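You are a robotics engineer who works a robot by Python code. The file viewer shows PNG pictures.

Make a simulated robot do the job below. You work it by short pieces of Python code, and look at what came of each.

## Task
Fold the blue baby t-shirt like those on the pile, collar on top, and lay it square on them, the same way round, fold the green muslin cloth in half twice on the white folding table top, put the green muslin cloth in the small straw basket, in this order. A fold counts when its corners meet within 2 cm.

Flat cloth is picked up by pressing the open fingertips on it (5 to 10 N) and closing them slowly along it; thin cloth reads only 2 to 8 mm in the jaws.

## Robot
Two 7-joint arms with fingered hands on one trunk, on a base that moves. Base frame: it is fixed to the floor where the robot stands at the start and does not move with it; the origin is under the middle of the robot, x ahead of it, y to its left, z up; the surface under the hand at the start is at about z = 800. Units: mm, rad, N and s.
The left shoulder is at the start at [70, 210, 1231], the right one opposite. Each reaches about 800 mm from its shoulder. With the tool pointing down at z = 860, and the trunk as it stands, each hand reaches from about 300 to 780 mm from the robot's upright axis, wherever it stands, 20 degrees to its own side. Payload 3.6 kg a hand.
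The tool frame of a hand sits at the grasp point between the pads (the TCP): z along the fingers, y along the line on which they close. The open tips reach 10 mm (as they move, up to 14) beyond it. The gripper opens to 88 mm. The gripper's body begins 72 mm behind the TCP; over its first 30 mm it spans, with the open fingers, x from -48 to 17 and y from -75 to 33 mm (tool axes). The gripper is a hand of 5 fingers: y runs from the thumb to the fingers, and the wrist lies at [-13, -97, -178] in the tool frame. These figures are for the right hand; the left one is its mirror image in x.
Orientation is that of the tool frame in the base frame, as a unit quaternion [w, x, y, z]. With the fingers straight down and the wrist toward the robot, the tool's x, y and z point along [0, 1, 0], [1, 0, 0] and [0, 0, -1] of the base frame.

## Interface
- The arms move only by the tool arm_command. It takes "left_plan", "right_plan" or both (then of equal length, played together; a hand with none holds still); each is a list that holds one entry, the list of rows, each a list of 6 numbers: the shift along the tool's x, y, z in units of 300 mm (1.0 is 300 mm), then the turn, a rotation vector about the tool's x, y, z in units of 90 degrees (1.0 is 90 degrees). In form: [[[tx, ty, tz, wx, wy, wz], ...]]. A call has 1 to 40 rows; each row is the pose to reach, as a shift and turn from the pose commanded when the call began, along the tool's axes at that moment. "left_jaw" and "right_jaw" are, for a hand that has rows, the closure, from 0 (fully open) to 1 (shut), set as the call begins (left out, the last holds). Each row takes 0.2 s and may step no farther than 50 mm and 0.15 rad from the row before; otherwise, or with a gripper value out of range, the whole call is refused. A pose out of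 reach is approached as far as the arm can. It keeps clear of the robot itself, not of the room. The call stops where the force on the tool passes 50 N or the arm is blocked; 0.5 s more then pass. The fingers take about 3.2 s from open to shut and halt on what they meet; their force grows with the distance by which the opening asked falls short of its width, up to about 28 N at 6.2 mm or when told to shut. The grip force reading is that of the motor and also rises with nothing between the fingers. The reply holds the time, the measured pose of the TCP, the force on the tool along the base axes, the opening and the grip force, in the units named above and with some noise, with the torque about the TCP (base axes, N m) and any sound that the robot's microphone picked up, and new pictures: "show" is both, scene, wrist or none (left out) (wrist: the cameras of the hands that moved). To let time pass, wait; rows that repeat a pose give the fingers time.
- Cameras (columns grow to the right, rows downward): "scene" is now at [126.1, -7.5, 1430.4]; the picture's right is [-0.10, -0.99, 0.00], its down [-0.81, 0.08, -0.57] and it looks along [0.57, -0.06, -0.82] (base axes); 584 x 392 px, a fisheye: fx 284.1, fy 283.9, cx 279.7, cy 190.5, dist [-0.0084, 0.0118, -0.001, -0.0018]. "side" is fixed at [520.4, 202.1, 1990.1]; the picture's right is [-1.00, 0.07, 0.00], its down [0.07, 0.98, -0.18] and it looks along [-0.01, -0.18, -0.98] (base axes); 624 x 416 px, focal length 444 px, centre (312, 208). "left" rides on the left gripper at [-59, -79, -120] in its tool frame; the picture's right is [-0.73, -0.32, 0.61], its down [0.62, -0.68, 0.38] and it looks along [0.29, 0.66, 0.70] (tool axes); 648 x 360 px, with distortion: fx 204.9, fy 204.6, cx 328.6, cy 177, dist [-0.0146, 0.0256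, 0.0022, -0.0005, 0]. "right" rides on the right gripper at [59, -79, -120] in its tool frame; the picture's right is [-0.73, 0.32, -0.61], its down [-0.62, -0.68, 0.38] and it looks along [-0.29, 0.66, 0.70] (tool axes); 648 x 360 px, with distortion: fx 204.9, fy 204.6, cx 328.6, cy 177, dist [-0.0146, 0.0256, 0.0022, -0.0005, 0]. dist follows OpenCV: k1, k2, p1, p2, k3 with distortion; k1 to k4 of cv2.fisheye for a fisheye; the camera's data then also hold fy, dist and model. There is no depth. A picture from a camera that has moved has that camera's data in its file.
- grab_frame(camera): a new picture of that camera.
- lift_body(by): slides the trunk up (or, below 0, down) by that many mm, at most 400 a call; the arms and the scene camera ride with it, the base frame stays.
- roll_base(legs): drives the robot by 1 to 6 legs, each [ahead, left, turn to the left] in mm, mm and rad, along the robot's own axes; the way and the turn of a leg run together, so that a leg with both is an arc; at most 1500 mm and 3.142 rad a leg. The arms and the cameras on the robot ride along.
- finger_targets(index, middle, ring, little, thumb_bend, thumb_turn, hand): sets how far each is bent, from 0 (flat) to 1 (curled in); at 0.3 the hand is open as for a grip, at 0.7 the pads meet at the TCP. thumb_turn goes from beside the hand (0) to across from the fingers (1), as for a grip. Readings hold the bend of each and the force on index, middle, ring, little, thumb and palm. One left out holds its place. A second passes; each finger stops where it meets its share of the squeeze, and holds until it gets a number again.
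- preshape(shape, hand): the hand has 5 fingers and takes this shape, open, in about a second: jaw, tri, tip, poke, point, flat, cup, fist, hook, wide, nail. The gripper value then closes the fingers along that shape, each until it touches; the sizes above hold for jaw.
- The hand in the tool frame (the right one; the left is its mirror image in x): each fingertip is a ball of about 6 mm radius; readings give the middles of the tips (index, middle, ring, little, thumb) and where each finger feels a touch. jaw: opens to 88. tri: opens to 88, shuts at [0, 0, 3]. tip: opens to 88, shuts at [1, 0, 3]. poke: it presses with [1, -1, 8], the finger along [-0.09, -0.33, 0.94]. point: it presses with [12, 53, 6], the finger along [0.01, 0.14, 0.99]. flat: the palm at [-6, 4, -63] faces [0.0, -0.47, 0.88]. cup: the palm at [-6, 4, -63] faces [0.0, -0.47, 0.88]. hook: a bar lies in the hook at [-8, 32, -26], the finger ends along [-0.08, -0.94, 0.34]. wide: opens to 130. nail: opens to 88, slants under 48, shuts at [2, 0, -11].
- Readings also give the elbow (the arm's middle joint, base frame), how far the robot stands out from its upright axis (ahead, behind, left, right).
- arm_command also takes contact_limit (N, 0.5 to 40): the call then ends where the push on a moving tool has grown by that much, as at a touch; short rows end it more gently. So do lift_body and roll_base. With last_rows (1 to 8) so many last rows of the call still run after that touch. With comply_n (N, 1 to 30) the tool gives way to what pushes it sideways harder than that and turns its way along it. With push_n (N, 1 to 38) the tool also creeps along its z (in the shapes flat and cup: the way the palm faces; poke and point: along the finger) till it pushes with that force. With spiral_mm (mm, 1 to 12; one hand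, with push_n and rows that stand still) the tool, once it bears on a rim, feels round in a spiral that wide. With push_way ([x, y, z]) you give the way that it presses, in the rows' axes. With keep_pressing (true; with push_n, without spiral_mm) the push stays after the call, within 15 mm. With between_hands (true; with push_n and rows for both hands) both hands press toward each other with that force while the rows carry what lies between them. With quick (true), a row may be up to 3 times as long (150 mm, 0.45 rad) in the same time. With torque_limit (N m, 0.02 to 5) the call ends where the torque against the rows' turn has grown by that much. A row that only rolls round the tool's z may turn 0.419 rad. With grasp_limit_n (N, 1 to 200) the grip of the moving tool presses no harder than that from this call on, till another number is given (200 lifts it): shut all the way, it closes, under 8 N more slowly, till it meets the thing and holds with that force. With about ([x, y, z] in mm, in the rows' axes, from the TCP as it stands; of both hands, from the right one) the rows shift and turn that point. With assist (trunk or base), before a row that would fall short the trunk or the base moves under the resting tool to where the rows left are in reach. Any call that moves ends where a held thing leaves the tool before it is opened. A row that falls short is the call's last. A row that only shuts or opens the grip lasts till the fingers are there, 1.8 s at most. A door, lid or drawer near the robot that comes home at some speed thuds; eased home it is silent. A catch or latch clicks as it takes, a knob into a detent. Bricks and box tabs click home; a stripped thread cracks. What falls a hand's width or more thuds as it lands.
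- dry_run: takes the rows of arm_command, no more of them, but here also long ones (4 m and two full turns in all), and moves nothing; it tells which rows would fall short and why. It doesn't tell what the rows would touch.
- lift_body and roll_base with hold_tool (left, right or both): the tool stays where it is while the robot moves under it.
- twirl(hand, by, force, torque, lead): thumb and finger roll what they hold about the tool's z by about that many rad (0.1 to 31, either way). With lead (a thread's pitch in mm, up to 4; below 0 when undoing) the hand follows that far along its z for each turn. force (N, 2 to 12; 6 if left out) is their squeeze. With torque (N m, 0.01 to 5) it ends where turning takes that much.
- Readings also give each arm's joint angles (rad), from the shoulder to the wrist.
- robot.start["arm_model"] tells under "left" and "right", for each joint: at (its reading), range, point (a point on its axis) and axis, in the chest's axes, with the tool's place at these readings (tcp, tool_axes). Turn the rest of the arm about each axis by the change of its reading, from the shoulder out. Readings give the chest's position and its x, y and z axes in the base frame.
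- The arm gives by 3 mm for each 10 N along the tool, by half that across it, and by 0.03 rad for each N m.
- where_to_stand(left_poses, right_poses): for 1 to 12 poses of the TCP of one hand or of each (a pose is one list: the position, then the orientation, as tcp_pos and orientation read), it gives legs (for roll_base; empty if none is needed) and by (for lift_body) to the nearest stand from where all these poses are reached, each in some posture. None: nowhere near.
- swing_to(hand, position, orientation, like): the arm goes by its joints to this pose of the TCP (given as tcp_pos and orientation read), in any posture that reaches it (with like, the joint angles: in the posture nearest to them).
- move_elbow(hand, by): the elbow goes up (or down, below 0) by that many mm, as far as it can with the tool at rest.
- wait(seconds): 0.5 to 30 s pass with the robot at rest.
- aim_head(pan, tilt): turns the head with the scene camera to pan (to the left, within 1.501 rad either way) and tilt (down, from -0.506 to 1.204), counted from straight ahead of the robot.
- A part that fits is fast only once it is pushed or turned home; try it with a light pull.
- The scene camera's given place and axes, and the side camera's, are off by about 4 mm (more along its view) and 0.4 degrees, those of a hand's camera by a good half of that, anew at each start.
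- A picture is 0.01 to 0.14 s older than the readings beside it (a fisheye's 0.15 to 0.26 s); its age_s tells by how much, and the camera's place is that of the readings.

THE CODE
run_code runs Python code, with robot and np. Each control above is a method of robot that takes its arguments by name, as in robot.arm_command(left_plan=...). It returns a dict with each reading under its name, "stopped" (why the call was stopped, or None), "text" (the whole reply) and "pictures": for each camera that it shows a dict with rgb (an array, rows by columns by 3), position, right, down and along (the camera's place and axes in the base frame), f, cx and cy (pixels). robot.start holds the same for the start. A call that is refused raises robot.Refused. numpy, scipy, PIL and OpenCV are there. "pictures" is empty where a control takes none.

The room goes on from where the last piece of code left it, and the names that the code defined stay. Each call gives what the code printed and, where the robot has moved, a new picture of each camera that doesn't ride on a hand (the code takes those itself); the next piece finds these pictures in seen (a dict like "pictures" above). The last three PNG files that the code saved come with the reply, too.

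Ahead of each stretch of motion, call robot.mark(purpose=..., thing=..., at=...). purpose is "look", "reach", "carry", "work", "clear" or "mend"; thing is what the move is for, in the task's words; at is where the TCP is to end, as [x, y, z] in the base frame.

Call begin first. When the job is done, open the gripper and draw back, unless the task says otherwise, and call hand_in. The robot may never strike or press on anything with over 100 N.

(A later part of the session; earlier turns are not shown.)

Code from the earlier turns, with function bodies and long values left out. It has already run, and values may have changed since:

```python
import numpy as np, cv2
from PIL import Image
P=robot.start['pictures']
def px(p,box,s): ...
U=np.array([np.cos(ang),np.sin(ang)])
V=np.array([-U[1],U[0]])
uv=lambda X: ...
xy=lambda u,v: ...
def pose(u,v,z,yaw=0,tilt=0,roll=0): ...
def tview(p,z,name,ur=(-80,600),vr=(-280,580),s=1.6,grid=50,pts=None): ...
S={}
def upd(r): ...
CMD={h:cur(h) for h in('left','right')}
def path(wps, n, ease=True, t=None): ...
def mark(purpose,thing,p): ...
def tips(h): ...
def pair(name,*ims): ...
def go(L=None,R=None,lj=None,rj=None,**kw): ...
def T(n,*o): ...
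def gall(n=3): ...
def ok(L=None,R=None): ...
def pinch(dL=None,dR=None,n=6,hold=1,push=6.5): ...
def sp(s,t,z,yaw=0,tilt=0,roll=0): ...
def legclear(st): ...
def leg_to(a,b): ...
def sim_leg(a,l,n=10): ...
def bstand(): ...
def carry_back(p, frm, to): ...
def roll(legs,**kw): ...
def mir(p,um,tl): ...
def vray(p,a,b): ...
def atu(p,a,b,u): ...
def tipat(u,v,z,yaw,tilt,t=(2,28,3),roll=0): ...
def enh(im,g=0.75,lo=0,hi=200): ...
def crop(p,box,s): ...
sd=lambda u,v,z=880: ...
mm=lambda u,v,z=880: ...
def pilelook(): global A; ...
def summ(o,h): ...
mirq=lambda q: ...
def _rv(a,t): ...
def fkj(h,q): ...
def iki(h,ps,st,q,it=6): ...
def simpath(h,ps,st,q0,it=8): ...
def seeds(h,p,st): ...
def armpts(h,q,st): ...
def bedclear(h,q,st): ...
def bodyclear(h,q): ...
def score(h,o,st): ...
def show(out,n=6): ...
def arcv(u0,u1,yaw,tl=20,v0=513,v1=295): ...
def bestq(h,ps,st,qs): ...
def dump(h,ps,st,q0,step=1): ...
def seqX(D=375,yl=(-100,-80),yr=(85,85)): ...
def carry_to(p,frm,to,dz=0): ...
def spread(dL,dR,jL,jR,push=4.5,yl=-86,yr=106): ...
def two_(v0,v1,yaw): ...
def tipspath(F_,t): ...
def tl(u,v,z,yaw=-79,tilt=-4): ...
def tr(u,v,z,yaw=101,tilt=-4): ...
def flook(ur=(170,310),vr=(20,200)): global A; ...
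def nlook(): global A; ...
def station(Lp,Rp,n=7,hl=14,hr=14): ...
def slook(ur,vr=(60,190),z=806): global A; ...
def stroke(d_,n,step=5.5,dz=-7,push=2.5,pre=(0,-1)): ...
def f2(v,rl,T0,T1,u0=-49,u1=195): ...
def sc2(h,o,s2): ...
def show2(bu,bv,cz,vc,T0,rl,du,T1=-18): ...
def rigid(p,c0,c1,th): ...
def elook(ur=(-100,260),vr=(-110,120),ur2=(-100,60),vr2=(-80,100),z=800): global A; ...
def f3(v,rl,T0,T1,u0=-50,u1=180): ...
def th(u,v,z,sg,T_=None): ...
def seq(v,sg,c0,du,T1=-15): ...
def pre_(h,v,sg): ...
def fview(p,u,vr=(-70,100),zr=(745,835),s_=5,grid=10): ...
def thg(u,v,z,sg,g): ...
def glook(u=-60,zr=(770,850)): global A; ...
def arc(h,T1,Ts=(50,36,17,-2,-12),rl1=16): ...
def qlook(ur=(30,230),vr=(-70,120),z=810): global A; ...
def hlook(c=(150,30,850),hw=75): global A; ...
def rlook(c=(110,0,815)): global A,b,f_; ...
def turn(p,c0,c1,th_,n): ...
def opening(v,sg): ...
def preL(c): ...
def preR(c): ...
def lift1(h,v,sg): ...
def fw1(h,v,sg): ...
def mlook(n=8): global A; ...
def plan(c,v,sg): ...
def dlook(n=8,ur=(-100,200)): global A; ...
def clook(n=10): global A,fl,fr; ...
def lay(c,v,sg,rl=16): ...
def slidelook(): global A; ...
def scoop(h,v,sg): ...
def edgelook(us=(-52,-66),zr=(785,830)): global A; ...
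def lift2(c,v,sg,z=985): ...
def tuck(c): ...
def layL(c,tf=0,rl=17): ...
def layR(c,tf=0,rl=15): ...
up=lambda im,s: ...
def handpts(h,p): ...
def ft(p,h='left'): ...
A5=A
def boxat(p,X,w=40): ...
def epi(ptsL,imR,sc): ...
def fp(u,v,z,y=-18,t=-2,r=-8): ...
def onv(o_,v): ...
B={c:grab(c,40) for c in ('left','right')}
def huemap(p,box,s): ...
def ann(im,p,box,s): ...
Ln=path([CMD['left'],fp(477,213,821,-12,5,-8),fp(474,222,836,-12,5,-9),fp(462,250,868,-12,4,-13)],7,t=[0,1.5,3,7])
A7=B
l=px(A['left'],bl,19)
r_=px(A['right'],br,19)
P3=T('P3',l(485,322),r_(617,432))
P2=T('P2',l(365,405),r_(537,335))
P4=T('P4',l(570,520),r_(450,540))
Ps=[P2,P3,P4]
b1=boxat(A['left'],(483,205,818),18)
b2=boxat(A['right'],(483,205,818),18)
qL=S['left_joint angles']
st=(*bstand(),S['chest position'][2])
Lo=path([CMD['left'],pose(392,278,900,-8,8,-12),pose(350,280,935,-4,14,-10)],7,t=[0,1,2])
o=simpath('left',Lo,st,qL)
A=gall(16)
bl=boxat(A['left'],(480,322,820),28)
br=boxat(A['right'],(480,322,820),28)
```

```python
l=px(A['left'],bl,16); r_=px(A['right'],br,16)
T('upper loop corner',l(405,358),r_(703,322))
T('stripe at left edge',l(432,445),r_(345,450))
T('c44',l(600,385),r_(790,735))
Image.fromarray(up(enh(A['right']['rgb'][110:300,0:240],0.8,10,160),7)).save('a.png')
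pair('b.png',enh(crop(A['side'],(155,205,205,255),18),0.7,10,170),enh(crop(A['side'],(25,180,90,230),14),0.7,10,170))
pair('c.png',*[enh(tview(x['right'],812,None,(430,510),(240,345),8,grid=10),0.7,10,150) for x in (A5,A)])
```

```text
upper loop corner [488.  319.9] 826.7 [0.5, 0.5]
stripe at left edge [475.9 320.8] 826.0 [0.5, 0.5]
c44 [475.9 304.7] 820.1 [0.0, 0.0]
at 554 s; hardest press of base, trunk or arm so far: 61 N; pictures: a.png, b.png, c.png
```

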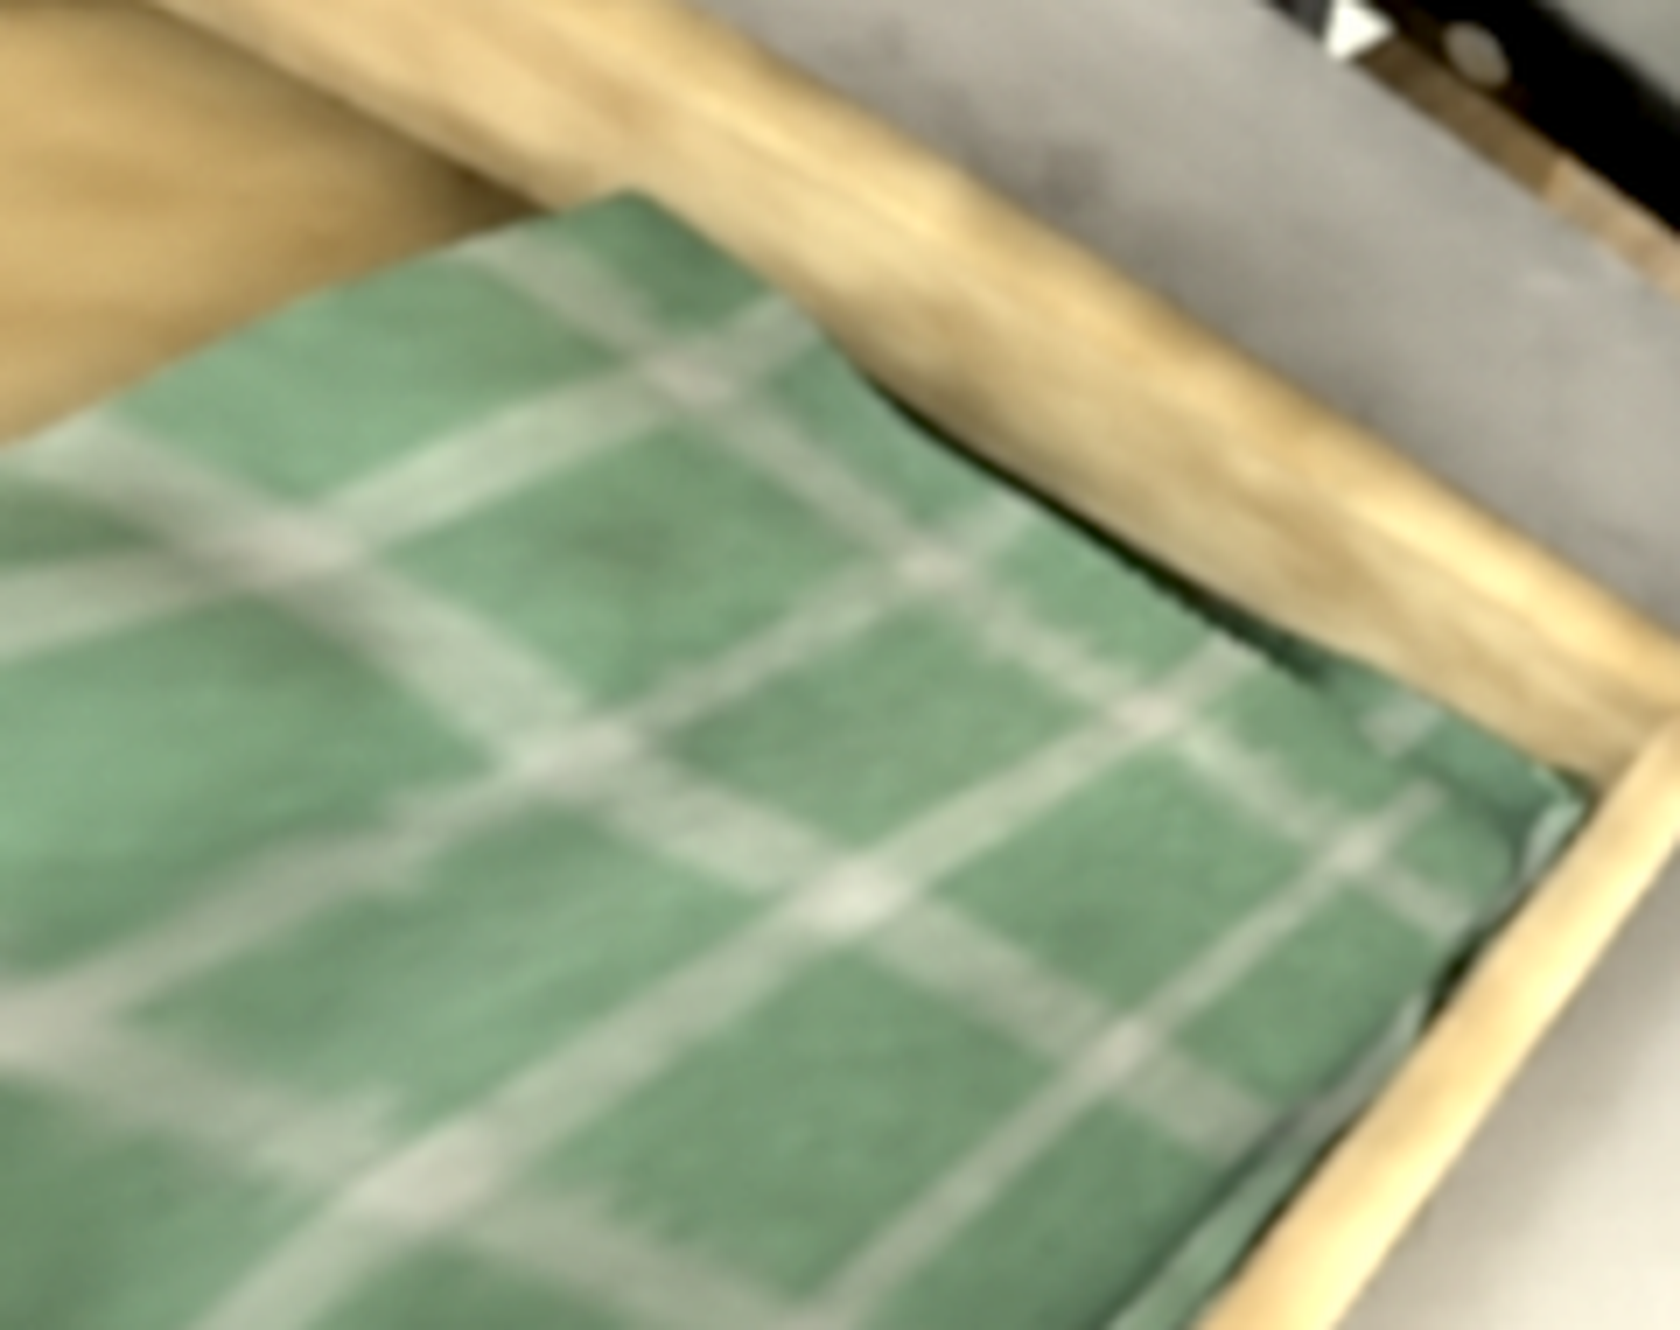

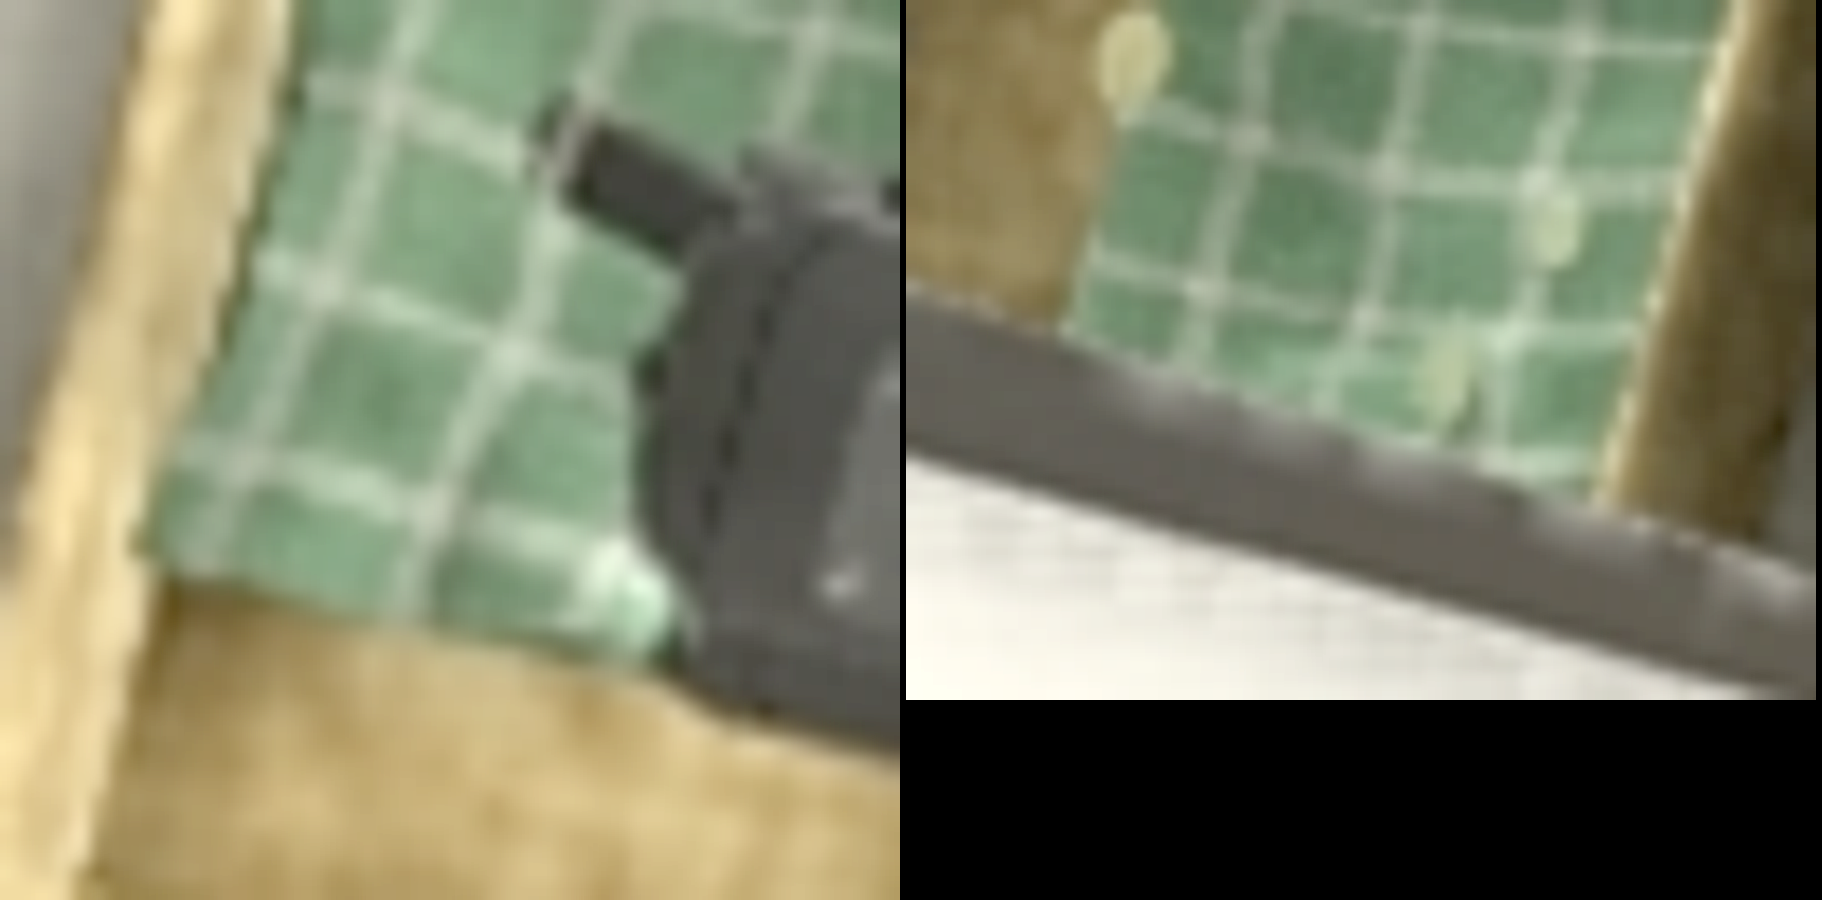

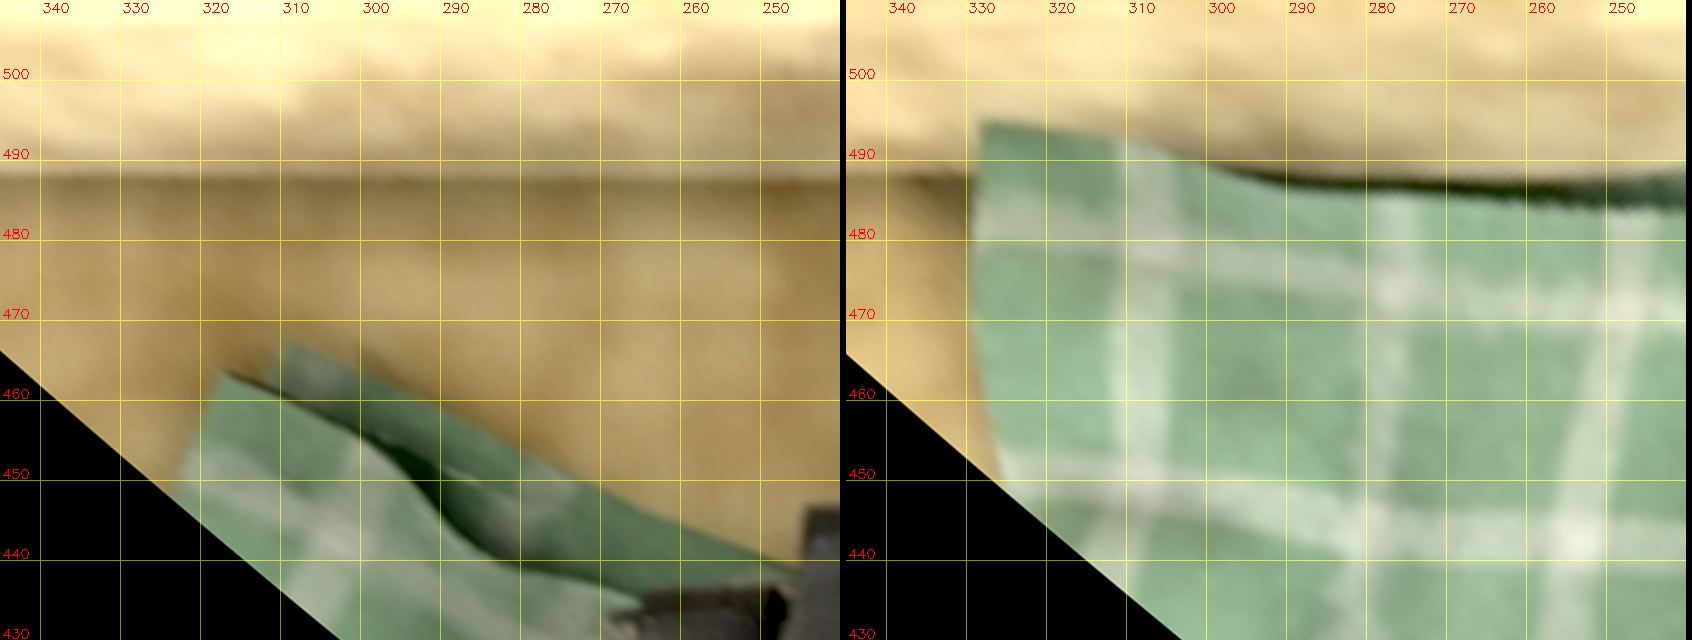

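```python
qL=S['left_joint angles']; qR=S['right_joint angles']; st=(*bstand(),S['chest position'][2])
for tgt in [(250,215,965,-5,20,-5),(240,200,960,0,25,0),(270,220,960,0,22,0),(230,190,950,0,30,0)]:
    ps=path([CMD['left'],pose(*tgt)],10); o=simpath('left',ps,st,qL); print('L',tgt,summ(o,'left'),np.round(score('left',o,st),2))
for tgt in [(300,20,985,5,25,10),(280,0,980,10,28,12),(330,40,985,5,22,8)]:
    ps=path([CMD['right'],pose(430,120,965,2,14,5),pose(*tgt)],10); o=simpath('right',ps,st,qR); print('R',tgt,summ(o,'right'),np.round(score('right',o,st),2))
print(uv(np.array([0,0,0.])),legclear(np.array([-380,83,11.])))
```

```text
L (250, 215, 965, -5, 20, -5) err 0 marg 0.11(j6) elb v 522..533 z 1049..1075 u -11..1 [  0.1  38.8 146. ]
L (240, 200, 960, 0, 25, 0) err 0 marg 0.06(j6) elb v 373..531 z 1040..1324 u -6..99 [  0.1  19.3 123.4]
L (270, 220, 960, 0, 22, 0) err 0 marg 0.06(j6) elb v 502..531 z 1049..1195 u -1..70 [ -0.   -6.  162.9]
L (230, 190, 950, 0, 30, 0) err 0 marg 0.06(j6) elb v 433..531 z 945..1072 u -85..0 [ 0.1 41.4 81.1]
R (300, 20, 985, 5, 25, 10) err 0 marg 0.06(j6) elb v -293..-63 z 1005..1036 u 16..140 [  0.1 410.6 133.4]
R (280, 0, 980, 10, 28, 12) err 0 marg 0.07(j6) elb v -309..-64 z 987..1033 u -44..139 [  0.1 411.1 133.5]
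R (330, 40, 985, 5, 22, 8) err 0 marg 0.07(j6) elb v -266..-61 z 1009..1037 u 56..140 [  0.1 409.9 133.3]
[-380.2   72.5] [183, 271]
at 554 s; hardest press of base, trunk or arm so far: 61 N; pictures: none, as the robot has not moved
```

```python
Rz=path([CMD['right'],pose(455,120,945,0,8,4)],6)
o=simpath('right',Rz,st,qR); print(summ(o,'right'))
mark('clear','green muslin cloth',Rz[-1])
if ok(None,Rz): r=go(None,Rz,rj=0.0)
hd=np.radians(bstand()[2]); end=CMD['left'][0]-170*np.array([*(U*np.cos(hd)+V*np.sin(hd)),0])
robot.mark(purpose='clear',thing='green muslin cloth',at=[float(x) for x in end])
r=robot.preshape(shape='jaw',hand='left'); upd(r)
r=roll([[-170,0,0]])
print([l for l in r['text'].split('\n') if 'stop' in l or 'bump' in l or 'press' in l])
A=gall(10)
pair('a.png',up(A['side']['rgb'],1.5),up(A['scene']['rgb'],1.5))
pair('b.png',enh(tview(P['side'],850,None,(250,600),(-220,420),1.4,grid=50),0.8,0,220),enh(tview(A['side'],850,None,(250,600),(-220,420),1.4,grid=50),0.8,0,220))
pair('c.png',up(enh(A['left']['rgb'],0.9,10,200),1.45),up(enh(A['right']['rgb'],0.9,10,200),1.45))
```

```text
err 0 marg 0.08(j6) elb v -96..-56 z 1021..1039 u 130..143
['hardest press of base, trunk or arm so far: 61 N', 'stops so far: 1']
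stopped: None clock 556.1
left [349.8 279.6] 934.9 yaw -7 w 80.6 gf 0.1 F [0.2, -0.3, -0.8] ff [0.1, 0.1, 0.0, 0.1, 0.0, 0.1] q [0.96, 0.62, -1.22, 1.78, 0.49, -0.93, 1.02] elb [  5.3 536.5] 1075.0
right [455.3 120.4] 944.8 yaw 1 w 82.6 gf 0.0 F [0.8, -0.3, -0.3] ff [0.1, 0.0, 0.0, 0.0, 0.0, 0.1] q [0.79, 0.32, -0.7, 1.49, 0.19, -1.34, 0.84] elb [ 134.  -106.5] 1026.0
stopped: None clock 559.2
left [179.9 246.4] 934.5 yaw -7 w 82.7 gf 0.1 F [0.6, -0.4, -0.6] ff [0.0, 0.0, 0.0, 0.0, 0.0, 0.0] q [0.96, 0.62, -1.22, 1.78, 0.48, -0.93, 1.02] elb [-164.7  503. ] 1075.0
right [285.3  86.9] 944.2 yaw 1 w 82.6 gf 0.1 F [0.1, -0.1, -0.3] ff [0.0, 0.0, 0.1, 0.0, 0.0, 0.1] q [0.79, 0.32, -0.7, 1.49, 0.19, -1.34, 0.84] elb [ -35.9 -140. ] 1026.0
[-382.4   86.1   10.7]
['hardest press of base, trunk or arm so far: 61 N', 'stops so far: 1']
at 559 s; hardest press of base, trunk or arm so far: 61 N; pictures: scene, side, a.png, b.png, c.png
```

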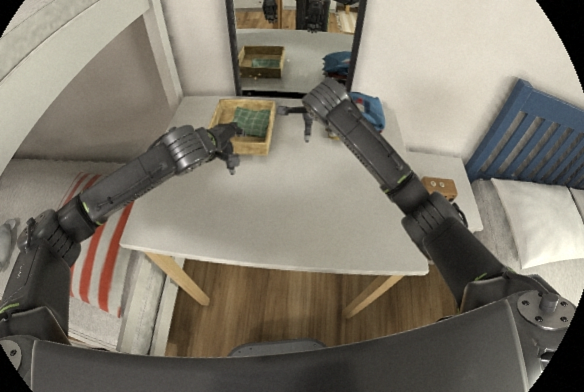

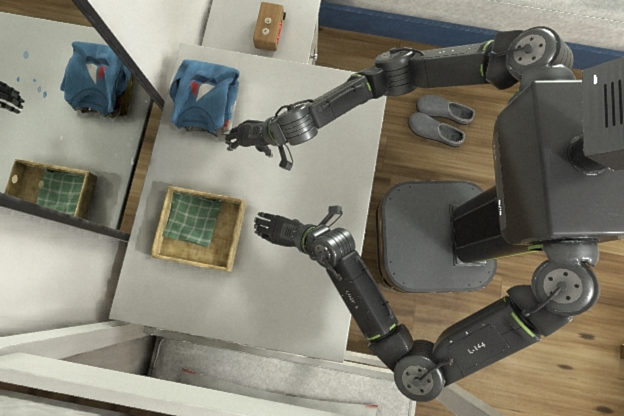

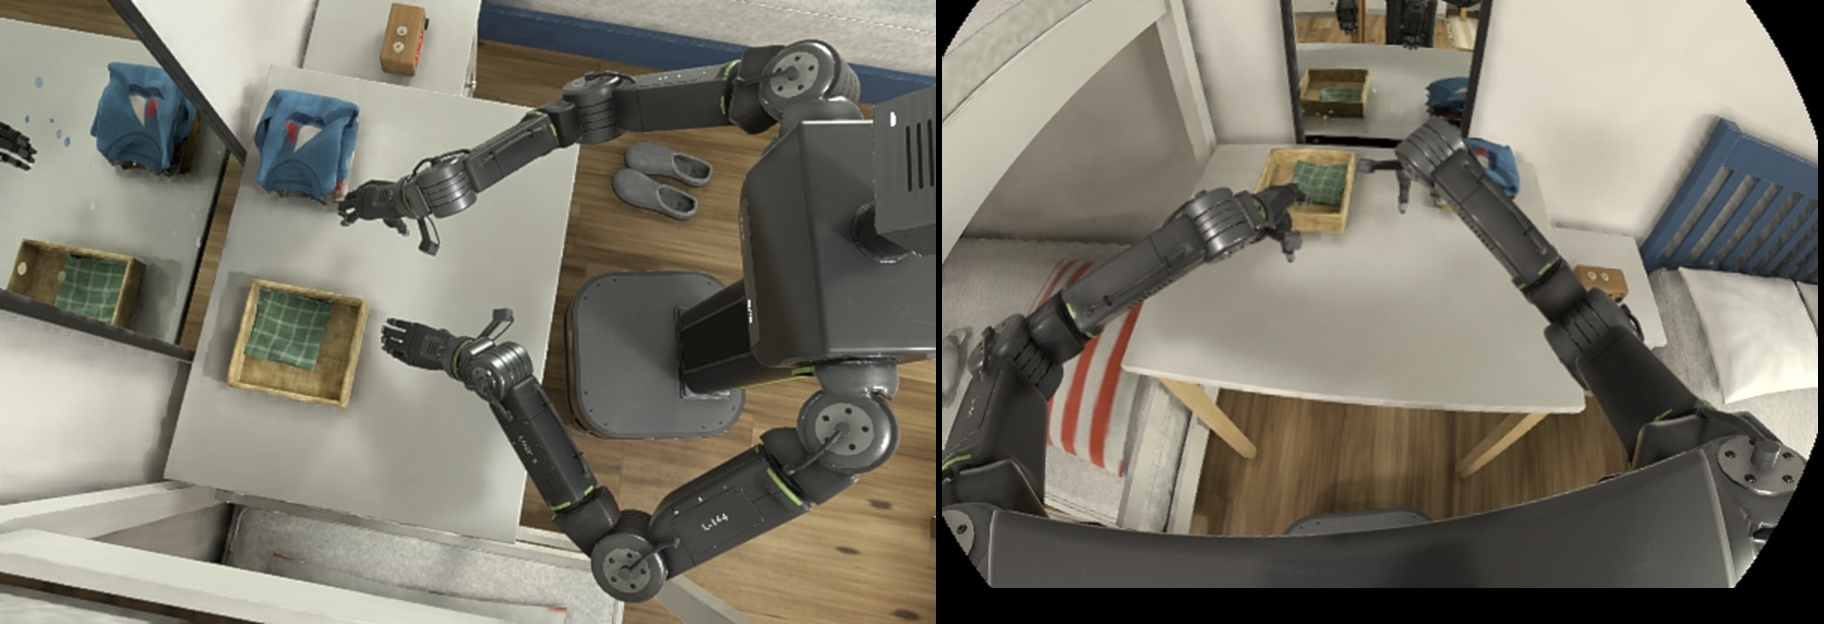

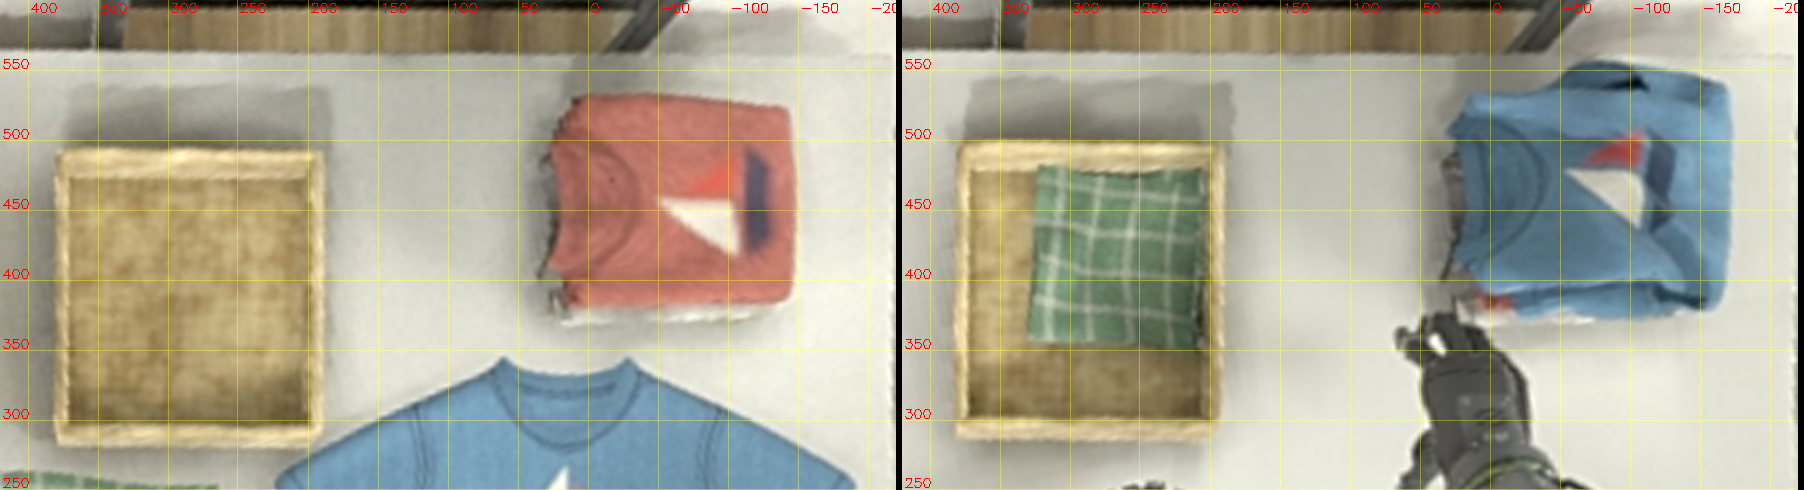

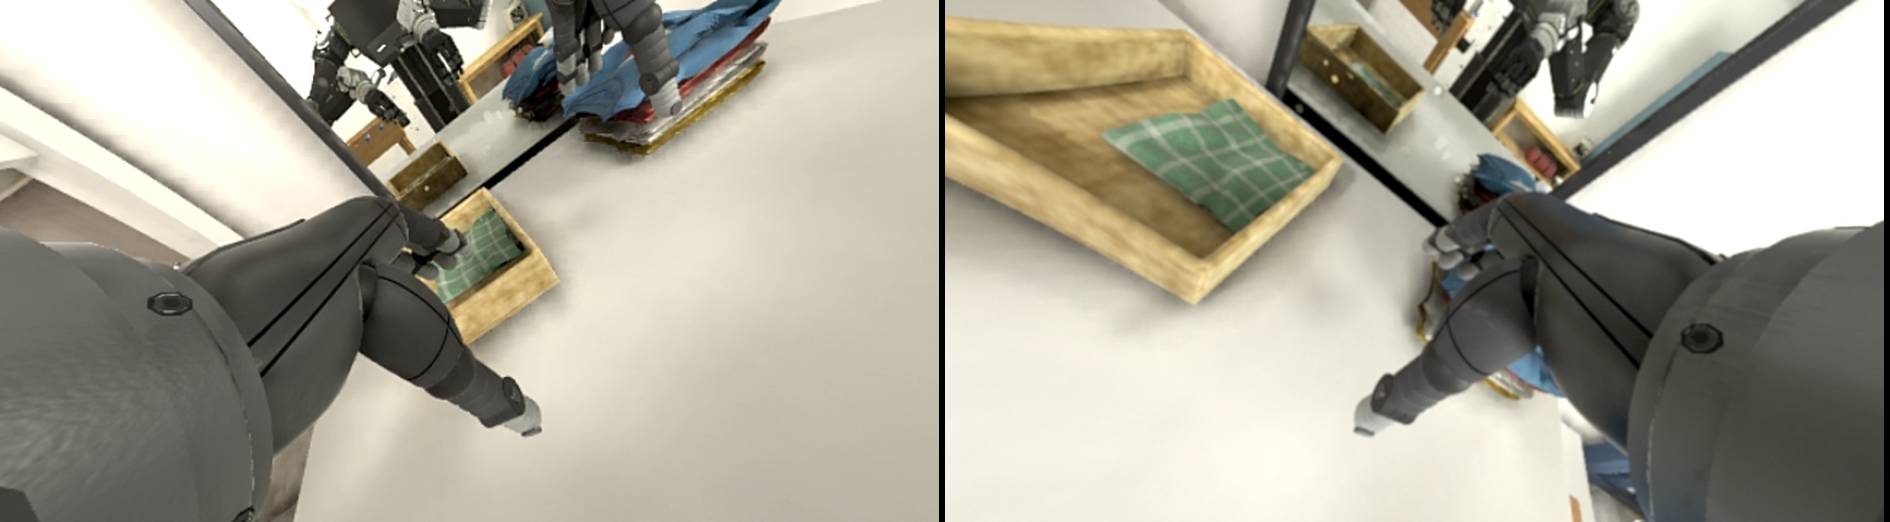

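```python
pair('a.png',up(P['side']['rgb'],1.48),up(A['side']['rgb'],1.48))
print(tips('right'),S['left_width'],S['right_width'])
```

```text
[[334.   92.5 948.6]
 [335.5  77.9 948.3]
 [334.6  64.1 949.4]
 [330.2  50.3 962.9]
 [236.5  87.2 936.3]] 82.7 82.6
at 559 s; hardest press of base, trunk or arm so far: 61 N; pictures: a.png
```

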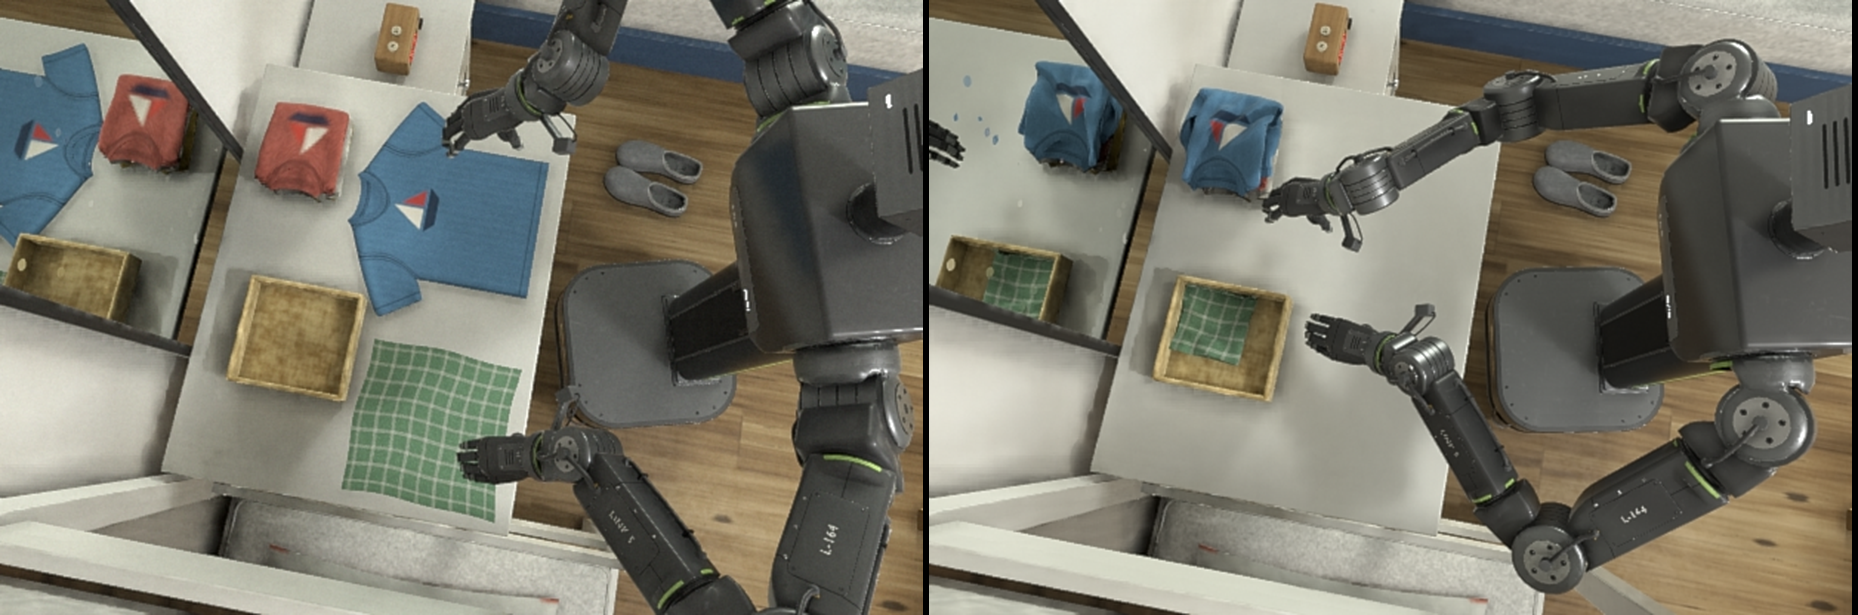

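Request:
hand_in()

```text
Handed in.
```

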